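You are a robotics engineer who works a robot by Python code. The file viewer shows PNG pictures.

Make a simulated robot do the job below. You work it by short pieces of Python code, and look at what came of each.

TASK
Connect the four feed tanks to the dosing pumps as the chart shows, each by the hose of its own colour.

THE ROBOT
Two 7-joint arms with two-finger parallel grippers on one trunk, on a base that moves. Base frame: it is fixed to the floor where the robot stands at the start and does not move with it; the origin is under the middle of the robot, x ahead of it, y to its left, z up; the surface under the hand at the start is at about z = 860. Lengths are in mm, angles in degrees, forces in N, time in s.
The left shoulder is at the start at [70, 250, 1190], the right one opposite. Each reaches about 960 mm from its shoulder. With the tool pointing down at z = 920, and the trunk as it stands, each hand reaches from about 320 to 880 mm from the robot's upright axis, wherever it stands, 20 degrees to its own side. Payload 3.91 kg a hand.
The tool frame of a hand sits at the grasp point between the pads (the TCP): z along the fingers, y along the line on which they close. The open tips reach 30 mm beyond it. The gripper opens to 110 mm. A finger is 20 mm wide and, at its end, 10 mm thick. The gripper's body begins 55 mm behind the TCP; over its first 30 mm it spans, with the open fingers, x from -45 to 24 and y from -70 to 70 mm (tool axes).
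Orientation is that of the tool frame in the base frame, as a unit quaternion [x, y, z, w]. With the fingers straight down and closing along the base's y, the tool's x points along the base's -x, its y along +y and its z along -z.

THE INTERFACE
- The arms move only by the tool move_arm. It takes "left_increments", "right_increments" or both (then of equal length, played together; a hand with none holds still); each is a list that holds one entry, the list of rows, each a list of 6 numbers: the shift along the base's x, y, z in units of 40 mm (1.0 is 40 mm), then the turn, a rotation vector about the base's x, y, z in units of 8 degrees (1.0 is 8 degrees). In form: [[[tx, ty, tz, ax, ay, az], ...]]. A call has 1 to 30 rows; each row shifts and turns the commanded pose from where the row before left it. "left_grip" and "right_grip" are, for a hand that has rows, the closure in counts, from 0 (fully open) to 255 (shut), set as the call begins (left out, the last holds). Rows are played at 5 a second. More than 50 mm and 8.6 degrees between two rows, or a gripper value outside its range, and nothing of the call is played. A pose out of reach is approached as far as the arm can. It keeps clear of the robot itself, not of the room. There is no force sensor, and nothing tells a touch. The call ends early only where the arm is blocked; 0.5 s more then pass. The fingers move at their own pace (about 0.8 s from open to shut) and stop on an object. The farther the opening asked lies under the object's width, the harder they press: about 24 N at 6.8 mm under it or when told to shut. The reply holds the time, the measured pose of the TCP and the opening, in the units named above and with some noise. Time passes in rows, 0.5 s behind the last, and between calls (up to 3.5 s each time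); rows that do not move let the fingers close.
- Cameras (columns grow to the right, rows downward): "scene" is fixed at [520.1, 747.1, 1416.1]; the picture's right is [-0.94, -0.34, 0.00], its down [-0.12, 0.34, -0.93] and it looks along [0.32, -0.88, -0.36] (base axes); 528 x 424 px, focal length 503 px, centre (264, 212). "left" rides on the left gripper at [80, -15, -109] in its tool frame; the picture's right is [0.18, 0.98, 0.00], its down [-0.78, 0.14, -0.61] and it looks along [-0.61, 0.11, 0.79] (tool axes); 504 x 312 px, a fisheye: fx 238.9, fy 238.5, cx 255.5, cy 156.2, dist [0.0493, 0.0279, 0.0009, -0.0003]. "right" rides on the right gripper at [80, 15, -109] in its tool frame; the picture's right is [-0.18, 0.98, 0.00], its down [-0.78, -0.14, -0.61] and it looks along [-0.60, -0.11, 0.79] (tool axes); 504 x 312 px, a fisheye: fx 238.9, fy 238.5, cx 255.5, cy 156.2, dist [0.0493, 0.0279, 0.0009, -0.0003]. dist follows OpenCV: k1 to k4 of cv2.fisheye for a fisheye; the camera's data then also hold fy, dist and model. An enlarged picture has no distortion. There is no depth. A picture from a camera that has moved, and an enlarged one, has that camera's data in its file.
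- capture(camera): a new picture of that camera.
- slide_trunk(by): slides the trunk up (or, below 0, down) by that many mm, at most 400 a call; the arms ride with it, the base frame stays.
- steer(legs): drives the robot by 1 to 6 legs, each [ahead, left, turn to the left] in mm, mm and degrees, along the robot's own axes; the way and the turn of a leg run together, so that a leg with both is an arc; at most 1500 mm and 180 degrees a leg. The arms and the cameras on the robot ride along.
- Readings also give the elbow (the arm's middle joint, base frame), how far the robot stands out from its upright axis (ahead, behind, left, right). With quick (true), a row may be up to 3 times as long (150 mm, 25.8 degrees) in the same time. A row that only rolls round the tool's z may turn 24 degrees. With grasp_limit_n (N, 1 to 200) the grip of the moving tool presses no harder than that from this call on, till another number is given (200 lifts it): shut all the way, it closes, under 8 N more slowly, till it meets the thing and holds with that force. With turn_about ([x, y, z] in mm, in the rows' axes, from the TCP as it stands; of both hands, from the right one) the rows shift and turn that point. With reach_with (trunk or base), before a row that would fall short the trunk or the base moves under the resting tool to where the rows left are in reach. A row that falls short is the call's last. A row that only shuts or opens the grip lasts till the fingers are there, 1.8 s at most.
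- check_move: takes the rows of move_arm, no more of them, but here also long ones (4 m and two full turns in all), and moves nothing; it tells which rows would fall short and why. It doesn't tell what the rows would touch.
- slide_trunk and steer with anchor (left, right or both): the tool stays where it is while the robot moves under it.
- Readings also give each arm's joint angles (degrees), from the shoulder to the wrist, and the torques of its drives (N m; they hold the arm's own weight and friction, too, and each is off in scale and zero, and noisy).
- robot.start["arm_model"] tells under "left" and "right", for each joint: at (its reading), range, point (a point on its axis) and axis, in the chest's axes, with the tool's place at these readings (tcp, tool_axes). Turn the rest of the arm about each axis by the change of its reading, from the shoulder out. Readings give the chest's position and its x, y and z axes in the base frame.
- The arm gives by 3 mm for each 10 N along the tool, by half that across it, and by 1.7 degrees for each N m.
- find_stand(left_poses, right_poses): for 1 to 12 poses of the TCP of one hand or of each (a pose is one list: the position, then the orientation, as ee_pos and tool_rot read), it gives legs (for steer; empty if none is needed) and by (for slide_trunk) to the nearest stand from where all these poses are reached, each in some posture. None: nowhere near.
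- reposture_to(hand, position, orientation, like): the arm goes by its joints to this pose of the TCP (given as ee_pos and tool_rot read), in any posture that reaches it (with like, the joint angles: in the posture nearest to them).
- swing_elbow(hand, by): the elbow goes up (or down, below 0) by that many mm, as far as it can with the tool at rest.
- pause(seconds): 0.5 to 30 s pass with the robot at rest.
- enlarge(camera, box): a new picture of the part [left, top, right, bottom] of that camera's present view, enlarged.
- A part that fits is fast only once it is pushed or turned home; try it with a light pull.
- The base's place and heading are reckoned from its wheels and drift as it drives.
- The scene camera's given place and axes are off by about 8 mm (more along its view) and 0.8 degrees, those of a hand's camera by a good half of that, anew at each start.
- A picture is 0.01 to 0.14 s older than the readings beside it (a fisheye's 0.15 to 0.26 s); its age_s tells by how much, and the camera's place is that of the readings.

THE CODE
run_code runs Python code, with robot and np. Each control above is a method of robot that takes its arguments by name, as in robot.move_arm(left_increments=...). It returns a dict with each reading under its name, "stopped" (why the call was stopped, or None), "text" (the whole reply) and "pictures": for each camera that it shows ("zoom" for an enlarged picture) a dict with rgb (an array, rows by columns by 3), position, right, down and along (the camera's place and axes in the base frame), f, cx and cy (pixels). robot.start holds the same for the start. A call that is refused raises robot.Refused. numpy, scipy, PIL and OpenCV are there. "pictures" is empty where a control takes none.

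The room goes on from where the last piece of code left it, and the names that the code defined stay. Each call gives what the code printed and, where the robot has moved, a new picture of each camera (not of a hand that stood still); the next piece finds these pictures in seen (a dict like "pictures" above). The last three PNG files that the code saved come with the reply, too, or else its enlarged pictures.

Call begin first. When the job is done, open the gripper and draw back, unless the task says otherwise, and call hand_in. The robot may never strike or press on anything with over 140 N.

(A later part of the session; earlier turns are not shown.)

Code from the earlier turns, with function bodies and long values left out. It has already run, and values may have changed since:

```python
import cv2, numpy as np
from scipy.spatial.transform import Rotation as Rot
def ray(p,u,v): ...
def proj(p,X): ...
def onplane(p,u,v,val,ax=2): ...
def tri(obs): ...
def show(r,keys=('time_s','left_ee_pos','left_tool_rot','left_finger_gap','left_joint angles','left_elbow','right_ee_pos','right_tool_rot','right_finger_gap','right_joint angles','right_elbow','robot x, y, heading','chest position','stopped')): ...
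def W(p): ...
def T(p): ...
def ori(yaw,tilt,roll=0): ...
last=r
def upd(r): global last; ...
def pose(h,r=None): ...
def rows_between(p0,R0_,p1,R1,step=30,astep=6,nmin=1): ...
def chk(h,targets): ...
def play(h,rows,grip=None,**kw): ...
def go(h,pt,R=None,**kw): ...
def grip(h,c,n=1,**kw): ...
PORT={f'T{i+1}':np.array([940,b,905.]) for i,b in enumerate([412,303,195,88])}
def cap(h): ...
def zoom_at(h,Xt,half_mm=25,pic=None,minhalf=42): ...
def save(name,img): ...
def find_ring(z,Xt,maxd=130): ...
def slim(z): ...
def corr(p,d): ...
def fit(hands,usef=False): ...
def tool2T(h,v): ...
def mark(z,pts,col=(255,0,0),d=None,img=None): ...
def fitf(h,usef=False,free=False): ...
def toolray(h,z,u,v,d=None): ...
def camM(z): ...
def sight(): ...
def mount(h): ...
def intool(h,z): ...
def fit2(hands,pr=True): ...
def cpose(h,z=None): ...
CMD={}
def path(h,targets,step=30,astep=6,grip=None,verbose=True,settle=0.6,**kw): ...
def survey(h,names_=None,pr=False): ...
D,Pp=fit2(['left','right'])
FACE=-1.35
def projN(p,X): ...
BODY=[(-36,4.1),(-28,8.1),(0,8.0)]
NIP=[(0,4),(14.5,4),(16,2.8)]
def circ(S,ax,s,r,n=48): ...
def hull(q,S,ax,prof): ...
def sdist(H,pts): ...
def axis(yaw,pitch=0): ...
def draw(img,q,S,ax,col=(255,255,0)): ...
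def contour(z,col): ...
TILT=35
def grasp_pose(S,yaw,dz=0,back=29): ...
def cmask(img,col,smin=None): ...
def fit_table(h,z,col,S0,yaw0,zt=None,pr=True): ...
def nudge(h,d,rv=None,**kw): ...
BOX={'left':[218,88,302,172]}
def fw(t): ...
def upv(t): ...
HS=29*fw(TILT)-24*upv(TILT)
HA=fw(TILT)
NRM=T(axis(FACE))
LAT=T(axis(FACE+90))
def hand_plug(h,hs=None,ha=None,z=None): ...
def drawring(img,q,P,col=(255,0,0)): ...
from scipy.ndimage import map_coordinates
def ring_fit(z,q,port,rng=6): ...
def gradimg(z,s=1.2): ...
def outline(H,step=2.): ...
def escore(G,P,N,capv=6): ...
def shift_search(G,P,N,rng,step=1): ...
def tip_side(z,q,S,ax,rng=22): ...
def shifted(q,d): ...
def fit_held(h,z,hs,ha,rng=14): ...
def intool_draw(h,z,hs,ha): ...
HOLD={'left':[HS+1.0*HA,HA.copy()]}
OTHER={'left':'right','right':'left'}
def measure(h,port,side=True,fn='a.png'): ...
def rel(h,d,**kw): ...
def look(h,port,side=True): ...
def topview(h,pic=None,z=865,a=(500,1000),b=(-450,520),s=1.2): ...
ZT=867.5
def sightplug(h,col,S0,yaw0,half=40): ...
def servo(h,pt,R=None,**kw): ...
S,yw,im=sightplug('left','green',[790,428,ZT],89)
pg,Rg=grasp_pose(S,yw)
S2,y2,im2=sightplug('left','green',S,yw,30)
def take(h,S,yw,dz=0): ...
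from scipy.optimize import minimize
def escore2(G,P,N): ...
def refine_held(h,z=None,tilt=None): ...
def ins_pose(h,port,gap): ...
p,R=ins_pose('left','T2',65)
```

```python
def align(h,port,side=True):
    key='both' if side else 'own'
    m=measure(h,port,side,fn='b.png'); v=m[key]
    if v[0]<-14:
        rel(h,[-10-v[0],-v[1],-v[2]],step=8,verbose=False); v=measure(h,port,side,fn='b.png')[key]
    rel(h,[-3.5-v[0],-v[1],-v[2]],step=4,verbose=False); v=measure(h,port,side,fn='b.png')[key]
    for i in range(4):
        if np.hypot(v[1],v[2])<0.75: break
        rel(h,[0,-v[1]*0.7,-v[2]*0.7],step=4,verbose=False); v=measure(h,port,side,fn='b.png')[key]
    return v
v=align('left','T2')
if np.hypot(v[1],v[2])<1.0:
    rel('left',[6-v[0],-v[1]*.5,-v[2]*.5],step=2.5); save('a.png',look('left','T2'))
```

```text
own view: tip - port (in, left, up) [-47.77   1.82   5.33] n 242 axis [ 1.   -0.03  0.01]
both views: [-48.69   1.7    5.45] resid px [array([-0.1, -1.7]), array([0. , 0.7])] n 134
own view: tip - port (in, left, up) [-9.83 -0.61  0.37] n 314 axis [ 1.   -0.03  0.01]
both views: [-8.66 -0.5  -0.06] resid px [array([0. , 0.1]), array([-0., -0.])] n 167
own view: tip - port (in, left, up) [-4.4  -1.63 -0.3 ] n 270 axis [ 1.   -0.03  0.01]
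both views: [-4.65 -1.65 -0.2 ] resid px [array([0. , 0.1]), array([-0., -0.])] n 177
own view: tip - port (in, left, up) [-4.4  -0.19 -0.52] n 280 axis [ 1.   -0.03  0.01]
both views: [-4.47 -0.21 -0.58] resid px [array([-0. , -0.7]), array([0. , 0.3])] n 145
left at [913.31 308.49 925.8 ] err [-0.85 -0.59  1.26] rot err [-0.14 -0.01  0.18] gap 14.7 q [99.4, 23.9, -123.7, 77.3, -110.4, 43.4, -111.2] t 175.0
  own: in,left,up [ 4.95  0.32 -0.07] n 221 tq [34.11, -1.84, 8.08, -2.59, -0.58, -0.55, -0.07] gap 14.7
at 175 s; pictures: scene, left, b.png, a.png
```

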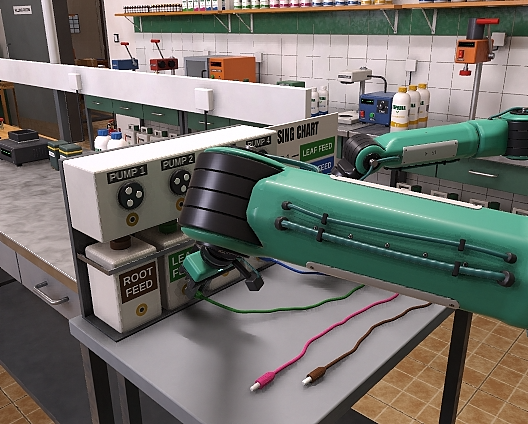

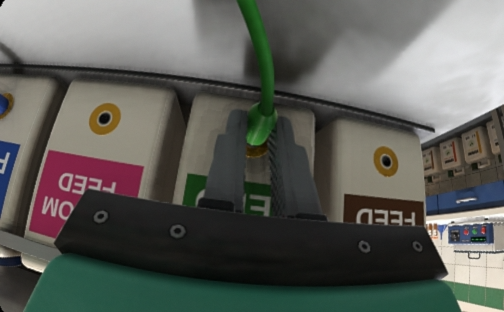

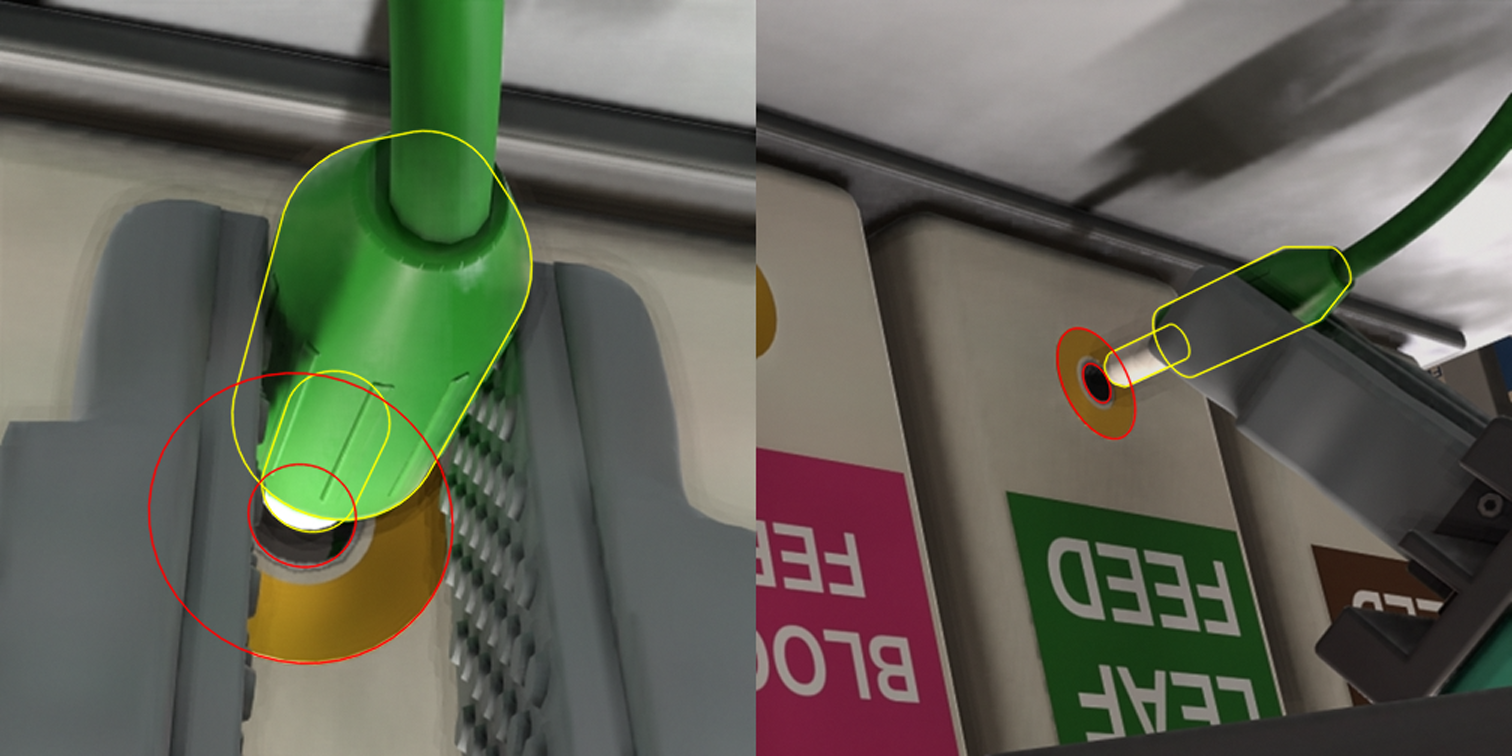

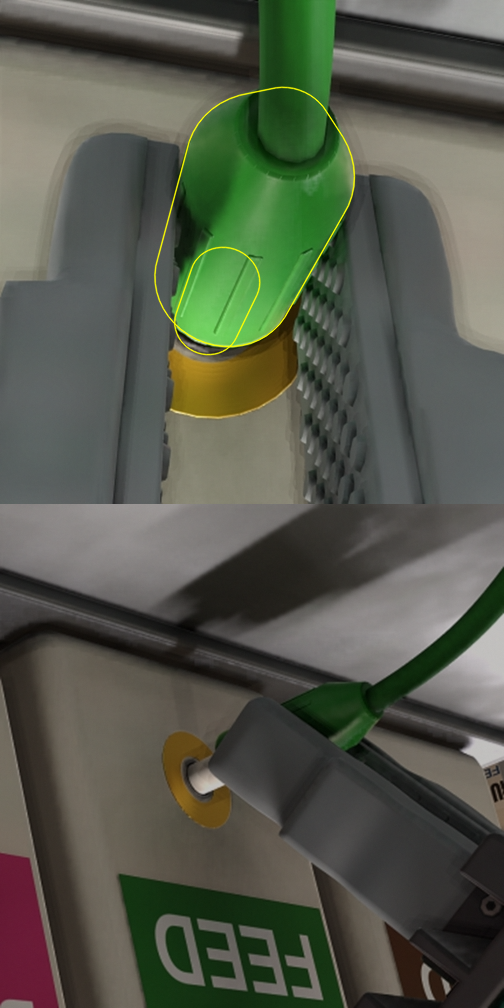

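```python
ims=[]
for d in (9,3.5,2):
    rel('left',[d,0,0],step=2); ims.append(look('left','T2'))
save('a.png',np.hstack(ims))
```

```text
left at [919.02 308.11 926.5 ] err [-4.14 -0.75  1.96] rot err [-0.15  0.21  0.06] gap 14.5 q [98.9, 23.3, -123.3, 75.3, -108.8, 43.2, -113.4] t 176.7
  own: in,left,up [11.59  0.44 -0.29] n 179 tq [35.02, -0.47, 8.24, -4.29, -1.18, -0.92, -0.2] gap 14.5
left at [924.19 308.06 926.4 ] err [-2.47 -0.73  1.86] rot err [-0.08  0.26  0.22] gap 14.5 q [98.6, 22.9, -123.1, 74.2, -108.2, 43.3, -114.1] t 178.2
  own: in,left,up [14.58 -0.08  0.33] n 134 tq [35.92, -2.27, 7.89, -4.1, -1.2, -1.35, -0.1] gap 14.5
left at [925.6  308.28 926.2 ] err [-3.06 -0.46  1.66] rot err [0.1  0.29 0.4 ] gap 14.5 q [98.5, 22.7, -123.1, 73.9, -108.0, 43.4, -114.3] t 179.3
  own: in,left,up [17.1   0.14 -0.28] n 132 tq [35.69, -3.04, 9.16, -4.38, -1.31, -1.62, -0.11] gap 14.5
at 179 s; pictures: scene, left, a.png
```

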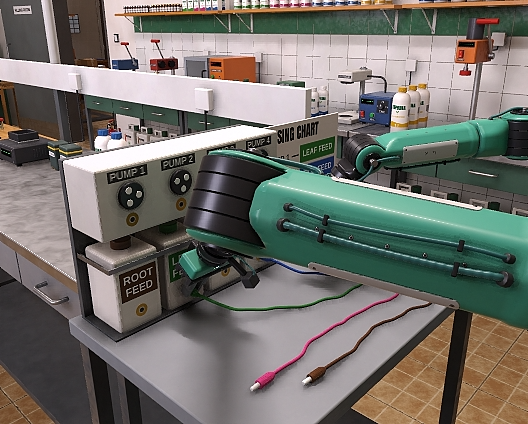

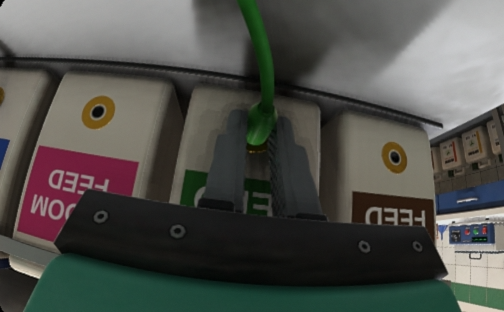

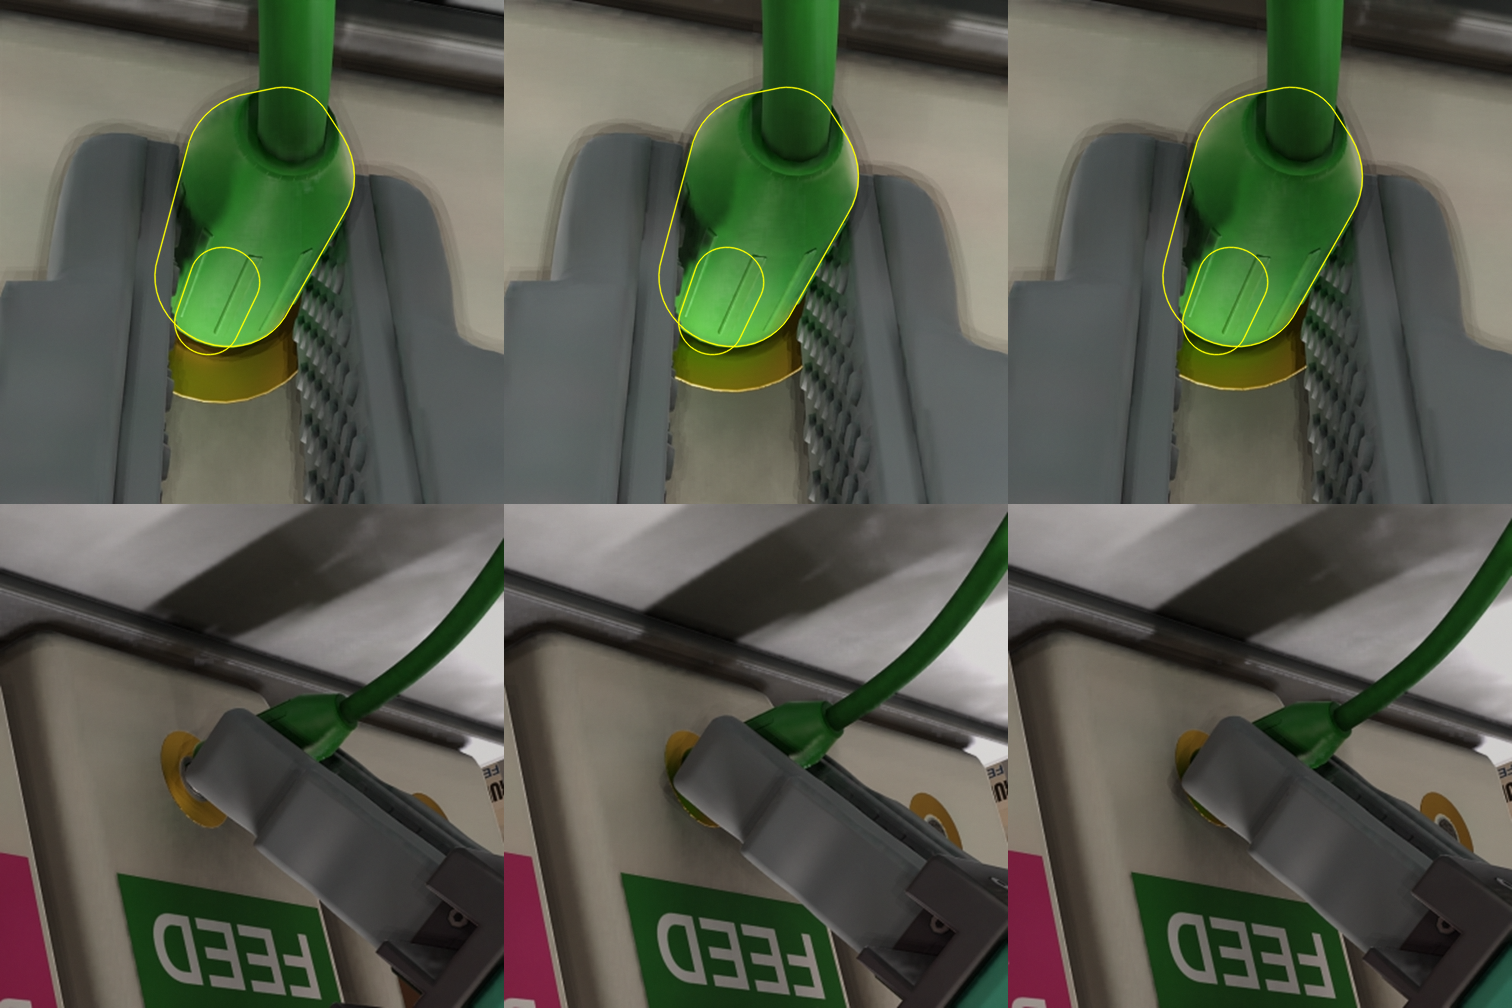

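```python
ims=[]
for d in (1.2,-4.5,-2.5):
    rel('left',[d,0,0],step=2); ims.append(look('left','T2'))
save('a.png',np.hstack(ims))
```

```text
left at [925.64 308.19 926.2 ] err [-4.22 -0.52  1.66] rot err [0.1  0.29 0.4 ] gap 14.5 q [98.5, 22.6, -123.1, 73.7, -107.9, 43.4, -114.4] t 180.2
  own: in,left,up [17.1   0.1  -0.28] n 134 tq [36.35, -3.07, 8.84, -4.78, -1.39, -1.82, -0.2] gap 14.5
left at [925.56 308.37 926.  ] err [ 0.21 -0.44  1.46] rot err [-0.07  0.    0.32] gap 14.5 q [98.7, 23.0, -123.2, 74.4, -108.7, 43.2, -113.7] t 181.5
  own: in,left,up [17.2   0.12 -0.31] n 133 tq [33.94, -1.53, 7.44, -2.7, -0.6, -0.75, -0.03] gap 14.5
left at [925.34 308.4  925.8 ] err [ 2.48 -0.48  1.26] rot err [-0.21 -0.28  0.14] gap 14.5 q [98.8, 23.2, -123.2, 75.0, -109.6, 43.0, -112.9] t 182.7
  own: in,left,up [16.2  -0.04  0.06] n 132 tq [32.67, -0.78, 7.6, -1.77, 0.09, -0.03, -0.14] gap 14.5
at 183 s; pictures: scene, a.png
```

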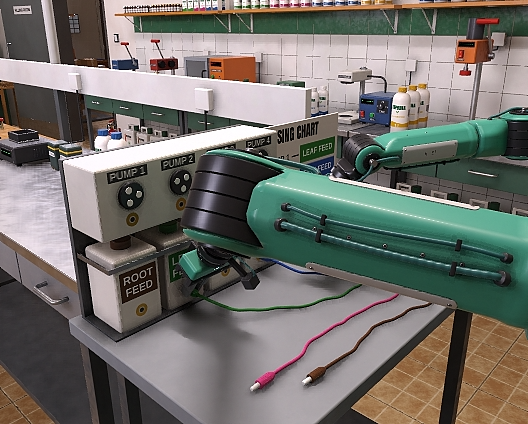

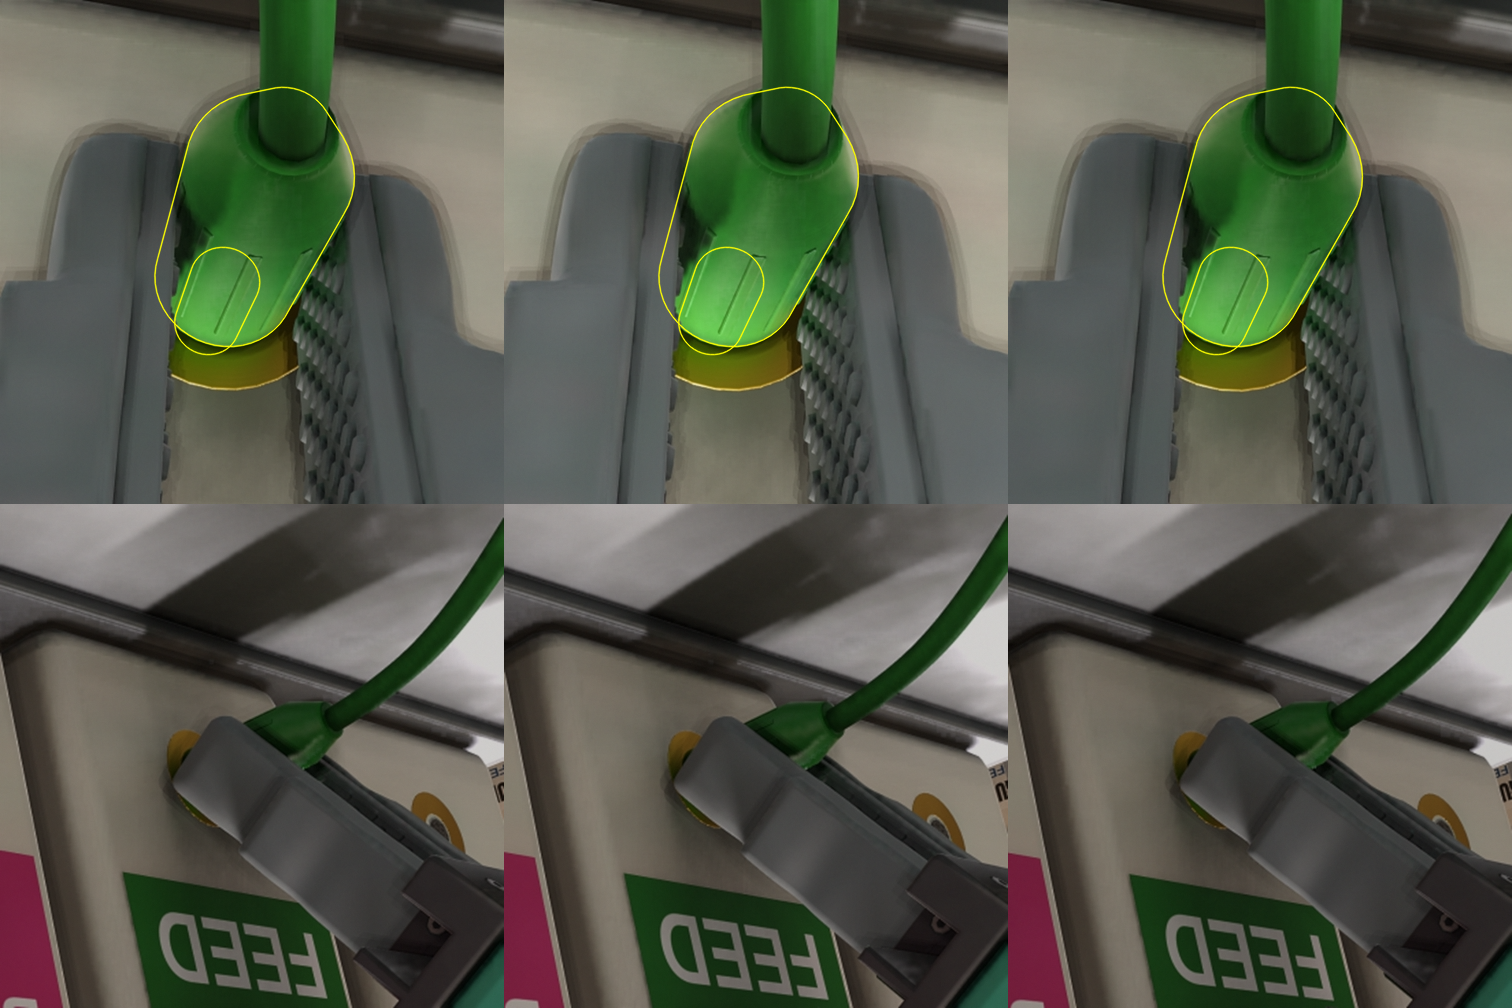

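```python
def release(h,port,back=3):
    rel(h,[back+1.5,0,0],step=2,verbose=False); rel(h,[-1.5,0,0],step=2,verbose=False)
    grip(h,165,n=2); upd(robot.pause(seconds=0.5))
    rel(h,[-20,0,30],step=10,verbose=False); rel(h,[-60,0,60],step=20)
    return zoom_at(h,PORT[port]-15*NRM,half_mm=25)['rgb']
a=release('left','T2',2.5); b=zoom_at('right',PORT['T2']-15*NRM,half_mm=25)['rgb']
go('right',[680,-100,1150],ori(5,-5),grip=255)
go('left',[690,380,1000],ori(15,0),grip=150)
S,yw,im=sightplug('left','pink',[669,399,ZT],89)
save('b.png',np.hstack([a,b,im])); save('a.png',topview('right'))
```

```text
left gap 38.5
left at [ 845.46  311.69 1016.8 ] err [0.08 0.99 2.26] rot err [-0.14 -0.23  0.3 ] gap 38.7 q [111.3, 31.0, -123.4, 95.4, -109.7, 51.3, -105.9] t 192.4
right at [ 680.41 -105.25 1151.6 ] err [ 0.41 -5.25  1.6 ] rot err [-0.01 -0.02 -0.11] gap 0.0 q [107.5, 47.4, -91.9, 100.3, -72.7, 102.0, -130.8] t 195.3
left at [ 691.51  380.38 1002.4 ] err [1.51 0.38 2.4 ] rot err [-0.11 -0.04  0.04] gap 45.3 q [115.0, 43.4, -122.6, 105.6, -76.1, 71.3, -109.9] t 198.3
pink shoulder [669.55 399.94 867.5 ] yaw 89.0 n 467 mean 0.50 rms 0.95
at 198 s; pictures: scene, right, left, b.png, a.png
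```

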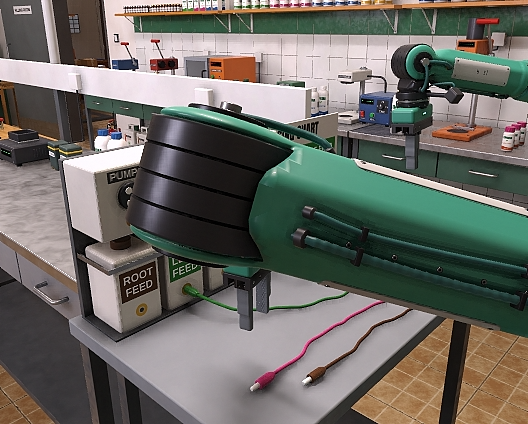

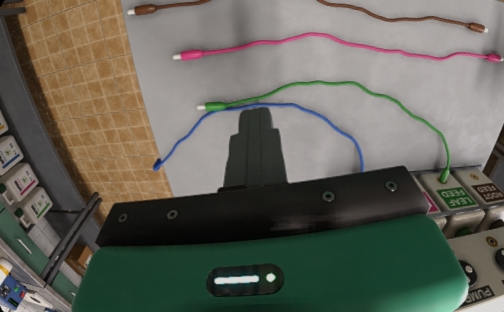

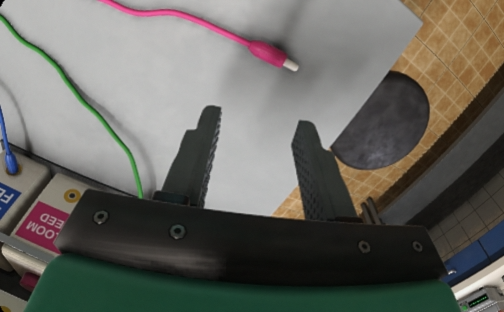

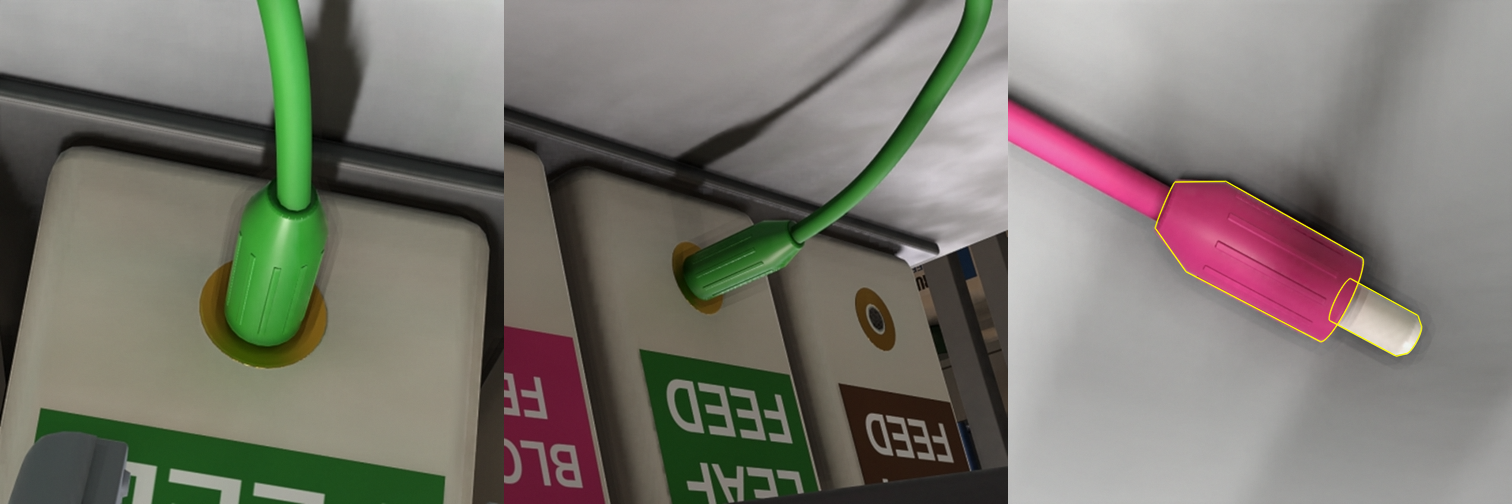

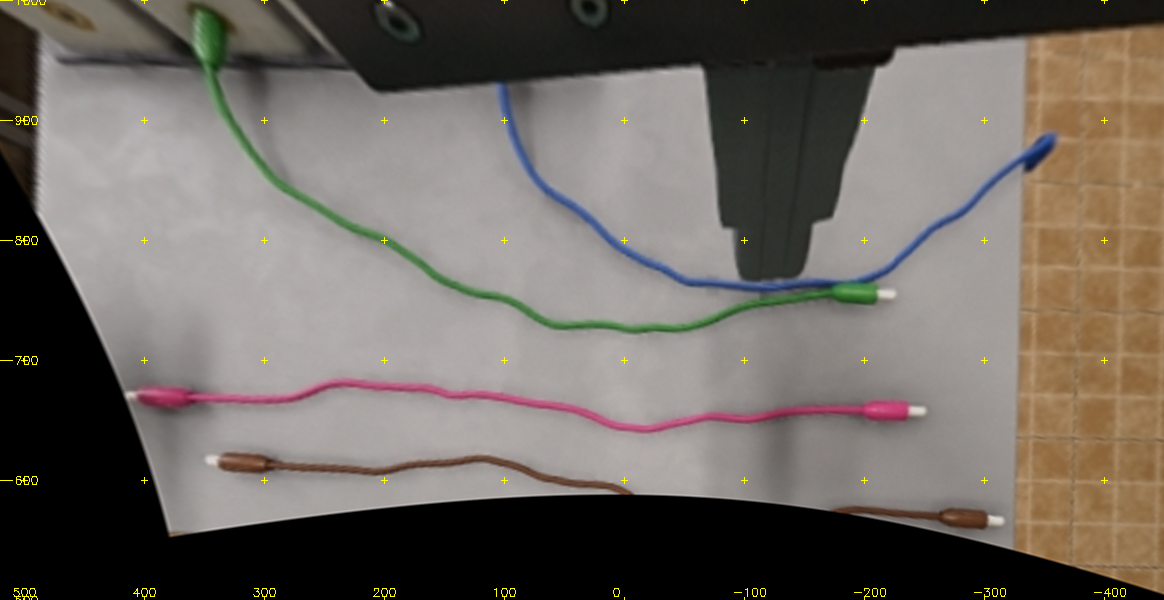

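```python
pg,Rg=grasp_pose(S,yw)
print(chk('left',[(pg+[0,0,70],Rg),(pg,Rg)]))
path('left',[(pg+[0,0,70],Rg),(pg+[0,0,25],Rg)],step=20)
take('left',S,yw,dz=-0.5)
```

```text
every row is in reach
left at [670.58 372.13 914.8 ] err [ 1.55  1.19 -1.7 ] rot err [ 0.42 -0.21  0.14] gap 45.3 q [105.5, 24.7, -128.8, 103.8, -93.3, 89.9, -15.3] t 202.8
left at [668.4  370.55 900.3 ] err [ 0.63  0.32 -0.78] rot err [ 0.42 -0.21  0.14] gap 45.3 q [101.9, 25.6, -126.5, 103.3, -96.1, 91.4, -14.6] t 204.3
left at [667.86 370.55 892.  ] err [-0.97  0.12  0.62] rot err [ 0.42 -0.21  0.14] gap 45.3 q [101.0, 25.3, -126.8, 102.8, -96.8, 90.9, -14.4] t 205.5
at grasp, off by [-1.    0.21  1.2 ]
left gap 14.9
left at [668.63 371.92 923.  ] err [-0.21  1.49  1.62] rot err [ 0.18 -0.35  0.19] gap 14.8 q [103.9, 26.6, -125.3, 104.5, -94.9, 92.8, -15.2] t 209.5
held shift px 6.0 -11.0 mm [0.77 0.5  1.09]
held at 28.999999999999996 0.49879082723860513 -25.333925260986003
at 210 s; pictures: scene, left, a.png
```

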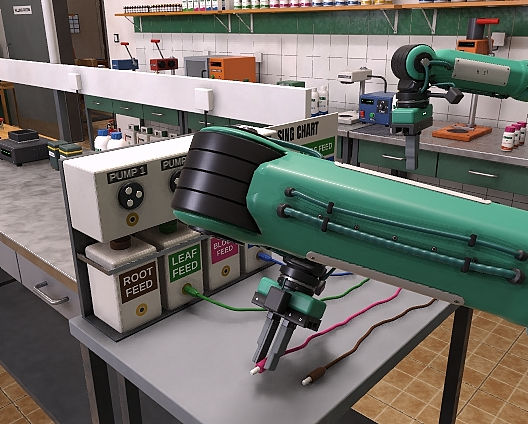

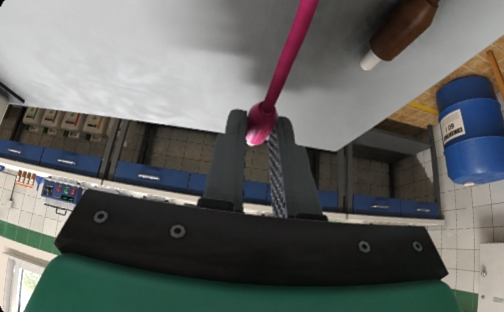

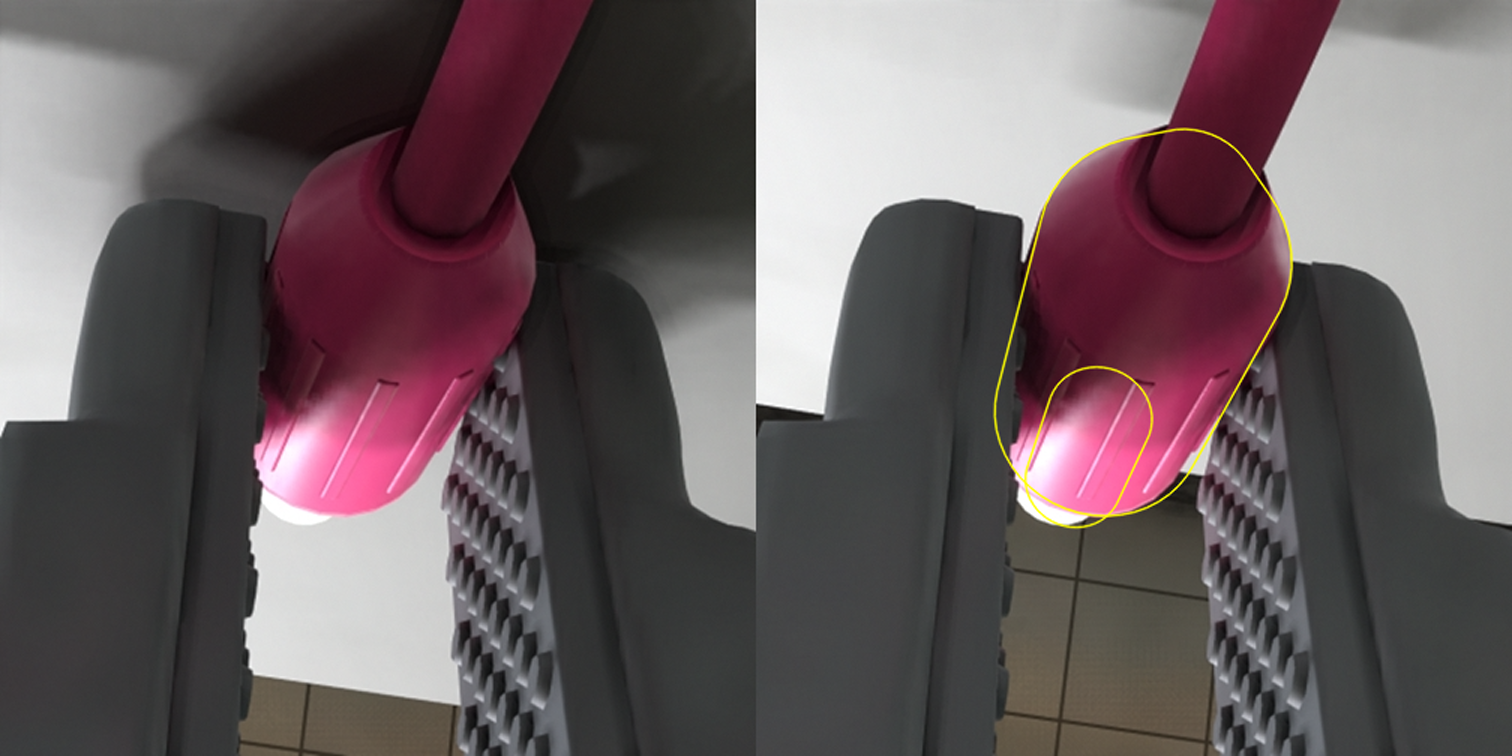

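```python
p,R=ins_pose('left','T3',62)
path('left',[([700,360,1000],ori(80,TILT)),([800,290,1010],ori(45,TILT)),([845,220,990],ori(12,TILT)),(p+[0,0,4],R)],step=15,astep=5)
go('right',[835,-50,1010],ori(35,35),grip=255)
save('b.png',cv2.resize(refine_held('left'),None,fx=1.5,fy=1.5,interpolation=cv2.INTER_CUBIC))
p2,R2=ins_pose('left','T3',62); go('left',p2+[0,0,4],R2)
m=measure('left','T3')
```

```text
left at [861.02 200.26 929.  ] err [ 0.79  0.69 -0.79] rot err [-0.12 -0.12  0.19] gap 14.8 q [100.1, 15.9, -121.0, 84.0, -116.0, 52.1, -96.7] t 216.4
right at [ 835.09  -56.16 1011.  ] err [ 0.09 -6.16  1.  ] rot err [-0.12  0.01 -0.3 ] gap 0.0 q [88.0, 46.1, -90.1, 94.1, -100.8, 54.6, -164.0] t 219.8
refine [-0.24 -0.04 -0.65  0.25] -> held fwd 29.0 side 0.06 up -25.3 yaw -0.7 pitch 0.3
left at [860.18 199.94 929.7 ] err [-0.16  0.26 -0.18] rot err [ 0.01 -0.46 -0.07] gap 14.8 q [100.1, 15.8, -121.0, 84.1, -116.1, 52.5, -96.1] t 223.3
own view: tip - port (in, left, up) [-44.99   0.08   3.46] n 279 axis [ 1.   -0.02  0.01]
both views: [-46.59  -0.08   4.11] resid px [array([0. , 0.3]), array([-0. , -0.1])] n 139
at 225 s; pictures: scene, right, left, b.png, a.png
```

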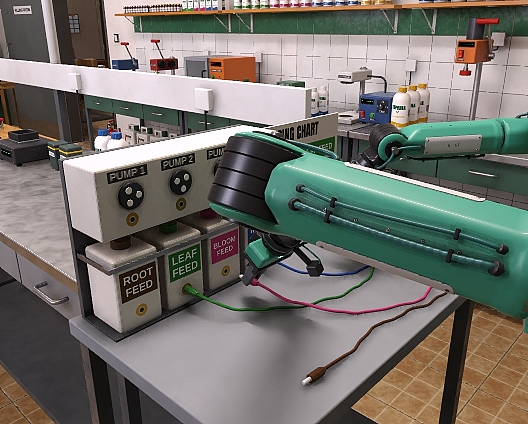

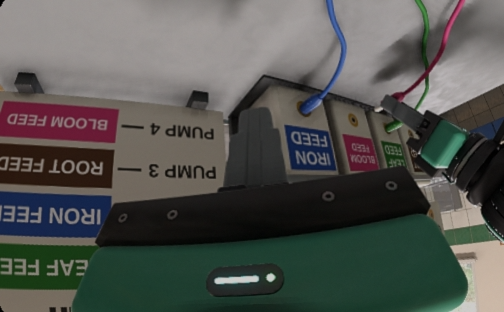

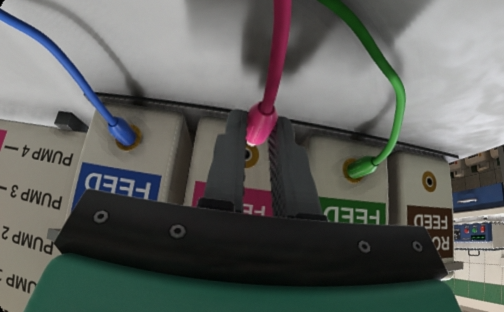

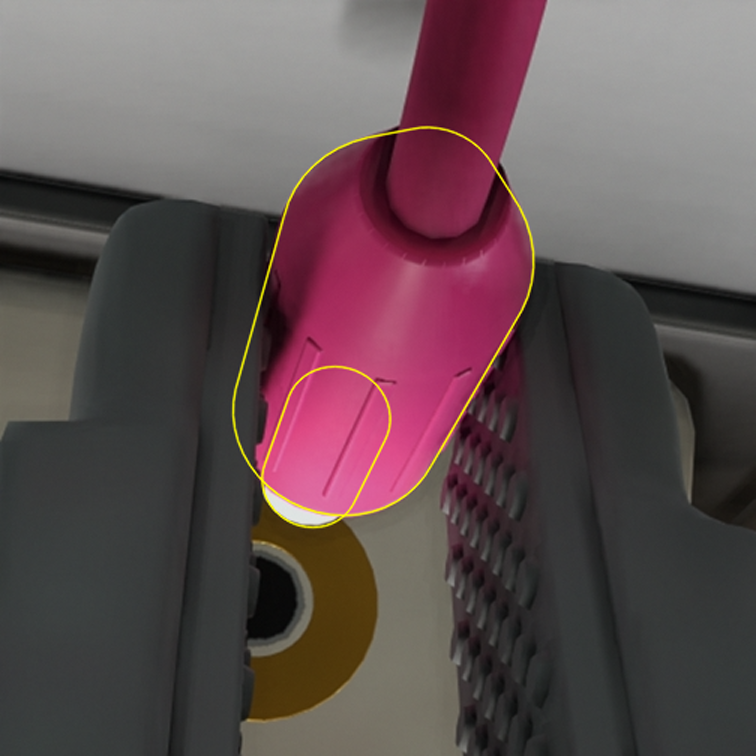

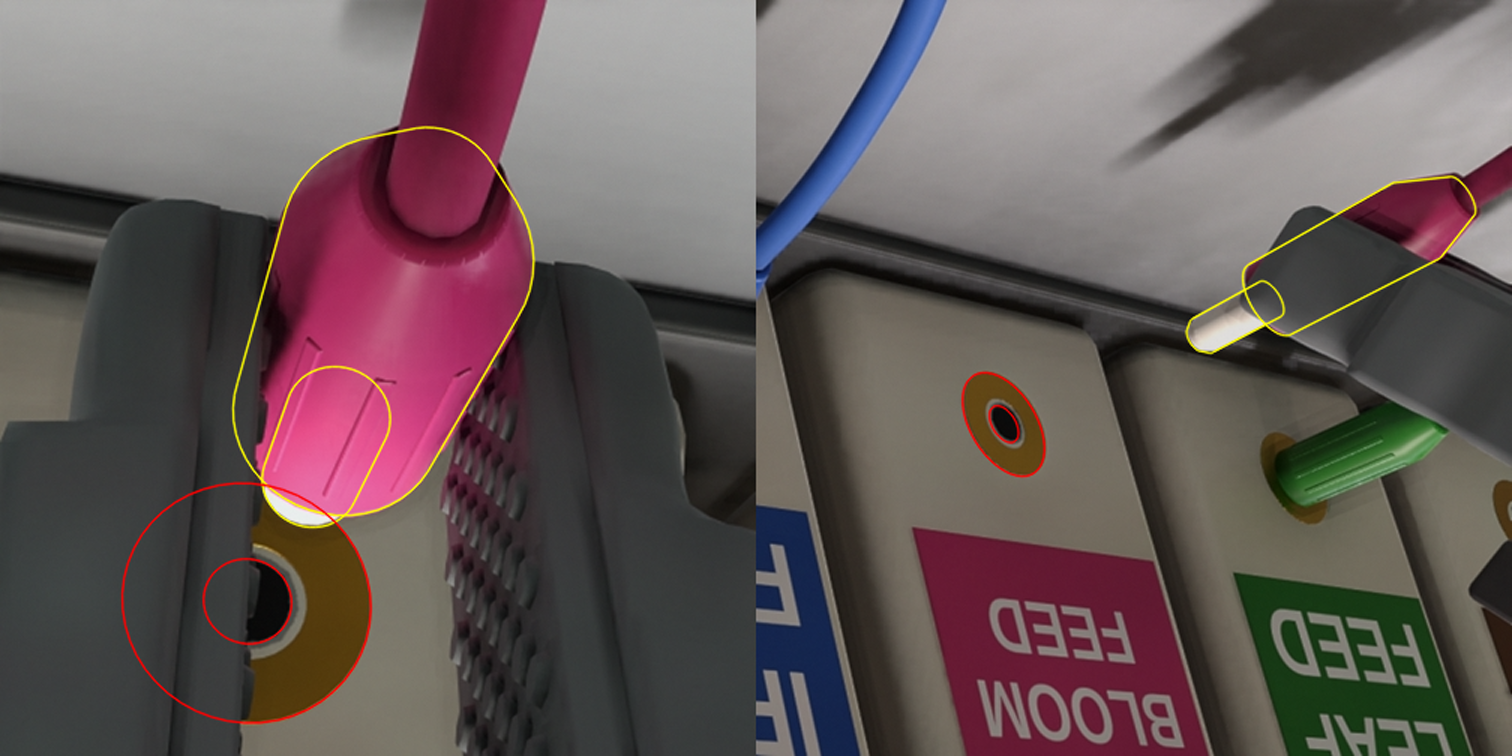

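```python
def look(h,port,side=True):
    global LV
    hs,ha=HOLD[h]; z=robot.enlarge(camera=h,box=BOX[h])['pictures']['zoom']; q=corr(z,D[h])
    S,ax=hand_plug(h,hs,ha,z); C,n=ring_fit(z,q,port); tip=T(S+16*ax); v=tip-(C if C is not None else PORT[port]); LV=np.array([v@NRM,v@LAT,v[2]])
    print('  own: in,left,up',LV,'n',n,'tq',last[h+'_joint torques'],'gap',last[h+'_finger_gap'])
    im=draw(z['rgb'],q,S,ax)
    if side: im=np.vstack([im,zoom_at(OTHER[h],PORT[port]-12*NRM,half_mm=20,minhalf=32)['rgb']])
    return im
def insert(h,port,side=True):
    v=align(h,port,side); ims=[]
    if np.hypot(v[1],v[2])>1.0: print('not centred'); return
    rel(h,[6-v[0],-v[1]*.5,-v[2]*.5],step=2.5); ims.append(look(h,port,side))
    if LV[0]>3.3:
        for d in (11,3):
            rel(h,[d,0,0],step=2); ims.append(look(h,port,side))
    save('a.png',np.hstack(ims))
insert('left','T3')
```

```text
own view: tip - port (in, left, up) [-44.99   0.13   3.44] n 278 axis [ 1.   -0.02  0.01]
both views: [-46.57  -0.01   4.2 ] resid px [array([0.2, 1.3]), array([-0.1, -0.5])] n 139
own view: tip - port (in, left, up) [-8.65  0.57 -0.39] n 285 axis [ 1.   -0.02  0.01]
both views: [-8.47  0.59 -0.43] resid px [array([0. , 0.2]), array([-0. , -0.1])] n 171
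own view: tip - port (in, left, up) [-3.01 -0.55  1.2 ] n 243 axis [ 1.   -0.02  0.01]
both views: [-3.2  -0.59  1.17] resid px [array([-0.1, -0.7]), array([0. , 0.3])] n 167
own view: tip - port (in, left, up) [-3.51  0.82 -0.06] n 283 axis [ 1.   -0.02  0.01]
both views: [-4.12  0.75  0.12] resid px [array([-0. , -0.4]), array([0. , 0.1])] n 166
own view: tip - port (in, left, up) [-3.51  0.83 -0.03] n 285 axis [ 1.   -0.02  0.01]
both views: [-4.15  0.76  0.19] resid px [array([-0. , -0.2]), array([0. , 0.1])] n 162
own view: tip - port (in, left, up) [-3.2  -0.69 -0.46] n 260 axis [ 1.   -0.02  0.01]
both views: [-4.64 -0.86  0.  ] resid px [array([-0. , -0.6]), array([0. , 0.2])] n 160
own view: tip - port (in, left, up) [-3.03 -0.02 -0.64] n 278 axis [ 1.   -0.02  0.01]
both views: [-3.8  -0.12 -0.43] resid px [array([-0.1, -0.6]), array([0. , 0.2])] n 158
left at [910.13 197.91 924.1 ] err [-1.53  0.01 -1.19] rot err [ 0.03 -0.2   0.08] gap 14.8 q [97.1, 12.5, -119.6, 71.7, -110.8, 49.7, -106.0] t 234.7
  own: in,left,up [ 5.16  0.13 -0.22] n 250 tq [33.79, 0.25, 7.19, -3.09, -0.62, -0.17, -0.08] gap 14.8
left at [918.08 198.39 927.2 ] err [-4.57  0.75  1.91] rot err [0.25 0.1  0.4 ] gap 14.8 q [96.4, 11.5, -119.1, 68.8, -109.1, 49.9, -108.3] t 236.6
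  own: in,left,up [12.8   5.43 -4.71] n 96 tq [37.09, -1.49, 8.83, -4.74, -1.68, -1.65, -0.11] gap 14.8
left at [922.98 197.91 926.6 ] err [-2.68  0.34  1.31] rot err [0.12 0.19 0.36] gap 14.8 q [96.2, 11.3, -119.0, 68.0, -108.8, 49.7, -109.0] t 238.0
  own: in,left,up [16.97  0.31 -0.48] n 107 tq [36.66, -0.59, 8.27, -4.16, -1.42, -1.41, -0.09] gap 14.8
at 238 s; pictures: scene, left, b.png, a.png
```

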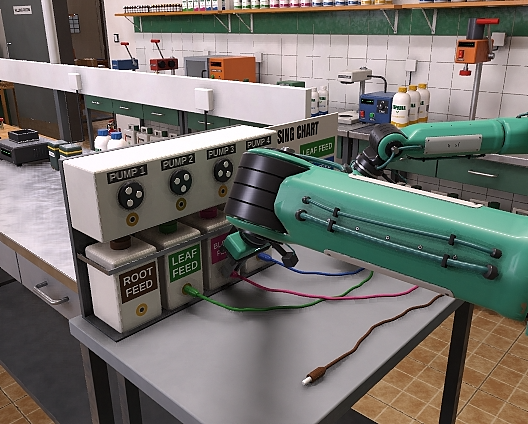

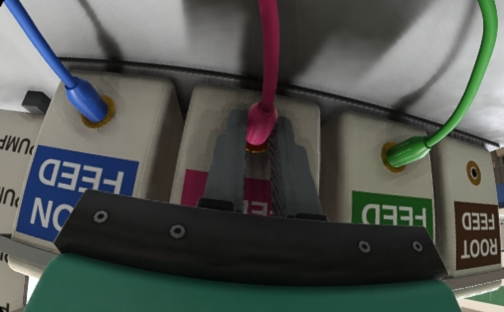

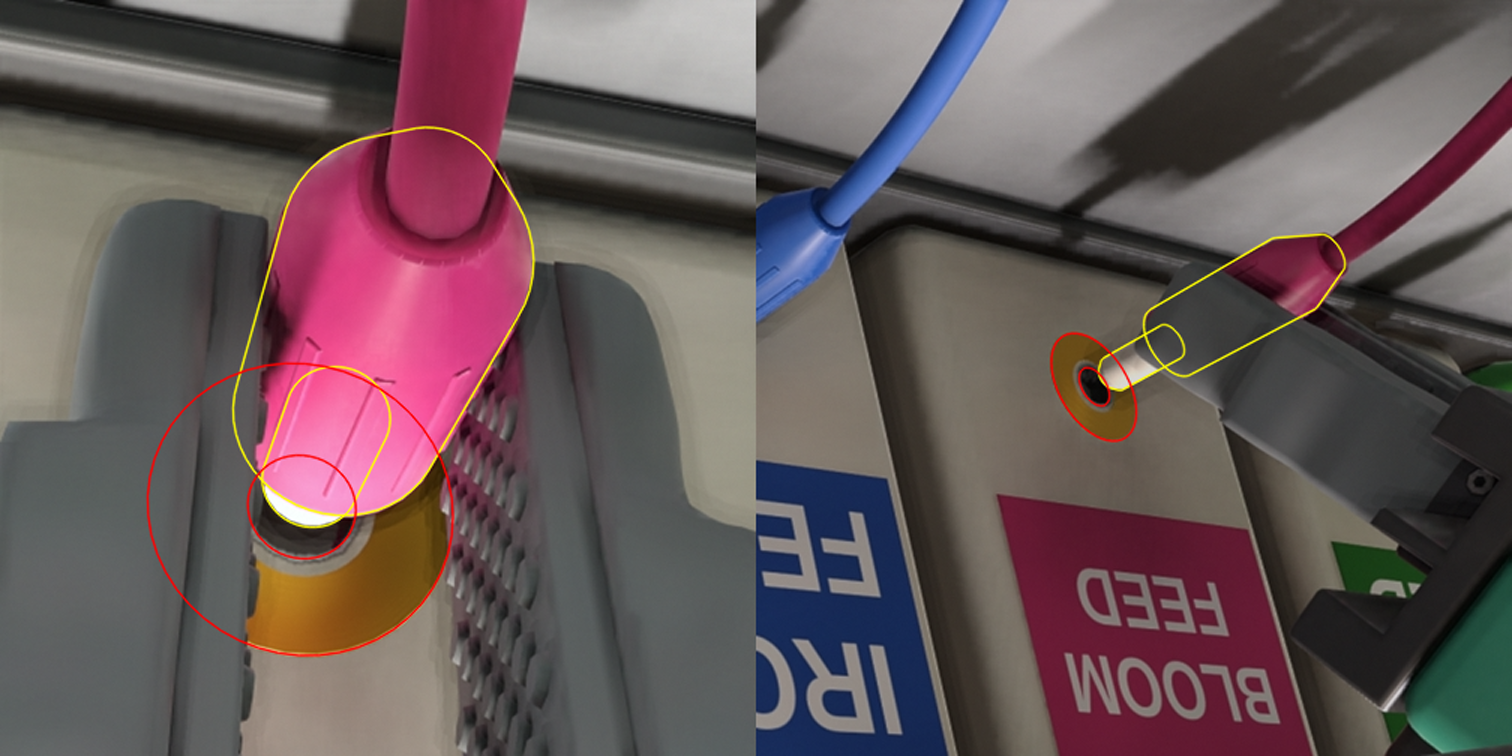

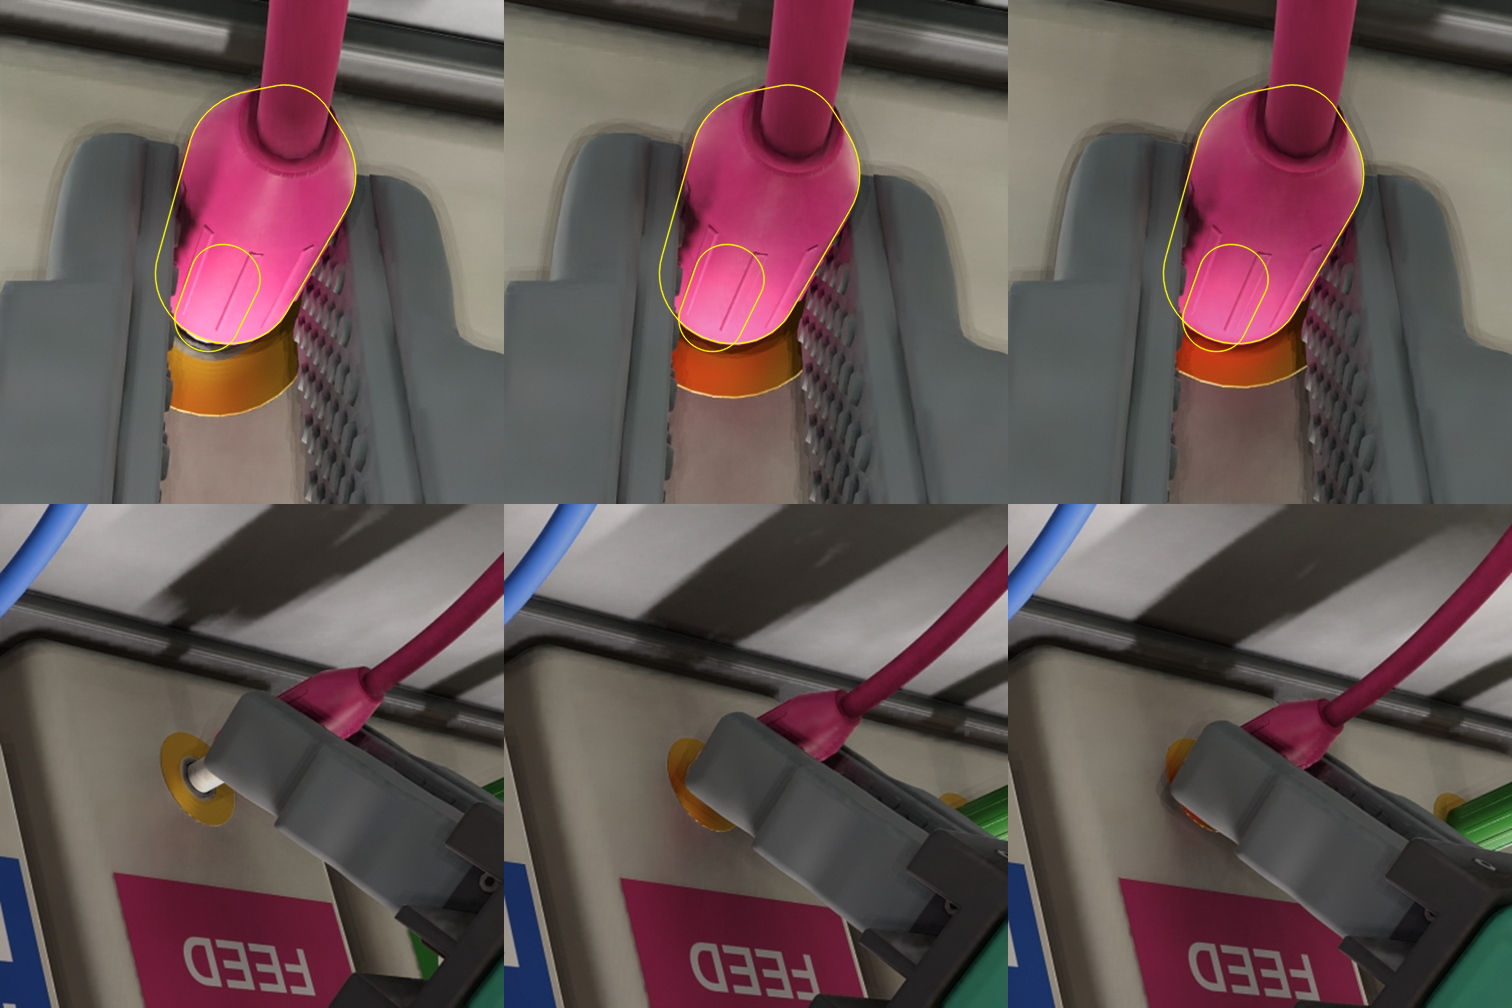

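```python
def confirm(h,port,steps=(1.5,-4.5,-2.5),side=True):
    ims=[]
    for d in steps:
        rel(h,[d,0,0],step=2); ims.append(look(h,port,side))
    save('a.png',np.hstack(ims))
confirm('left','T3')
```

```text
left at [923.26 198.02 926.7 ] err [-3.9   0.49  1.41] rot err [0.26 0.21 0.29] gap 14.8 q [96.1, 11.2, -118.9, 67.7, -108.4, 49.7, -109.6] t 239.3
  own: in,left,up [17.2   0.24 -0.48] n 119 tq [38.75, 0.52, 8.13, -5.51, -1.87, -1.48, -0.12] gap 14.8
left at [923.13 198.08 926.5 ] err [0.47 0.44 1.21] rot err [-0.01  0.05  0.09] gap 14.8 q [96.3, 11.6, -119.0, 68.5, -109.2, 49.5, -108.8] t 240.6
  own: in,left,up [16.93  0.18 -0.34] n 106 tq [37.04, 0.38, 7.46, -3.9, -0.98, -0.37, -0.06] gap 14.8
left at [922.96 198.23 926.2 ] err [2.81 0.53 0.91] rot err [-0.03 -0.47  0.04] gap 14.8 q [96.5, 11.8, -119.2, 69.2, -110.0, 49.2, -107.9] t 241.9
  own: in,left,up [16.8   0.19 -0.26] n 100 tq [34.57, 0.0, 7.4, -2.2, -0.01, 0.3, 0.03] gap 14.8
at 242 s; pictures: scene, a.png
```

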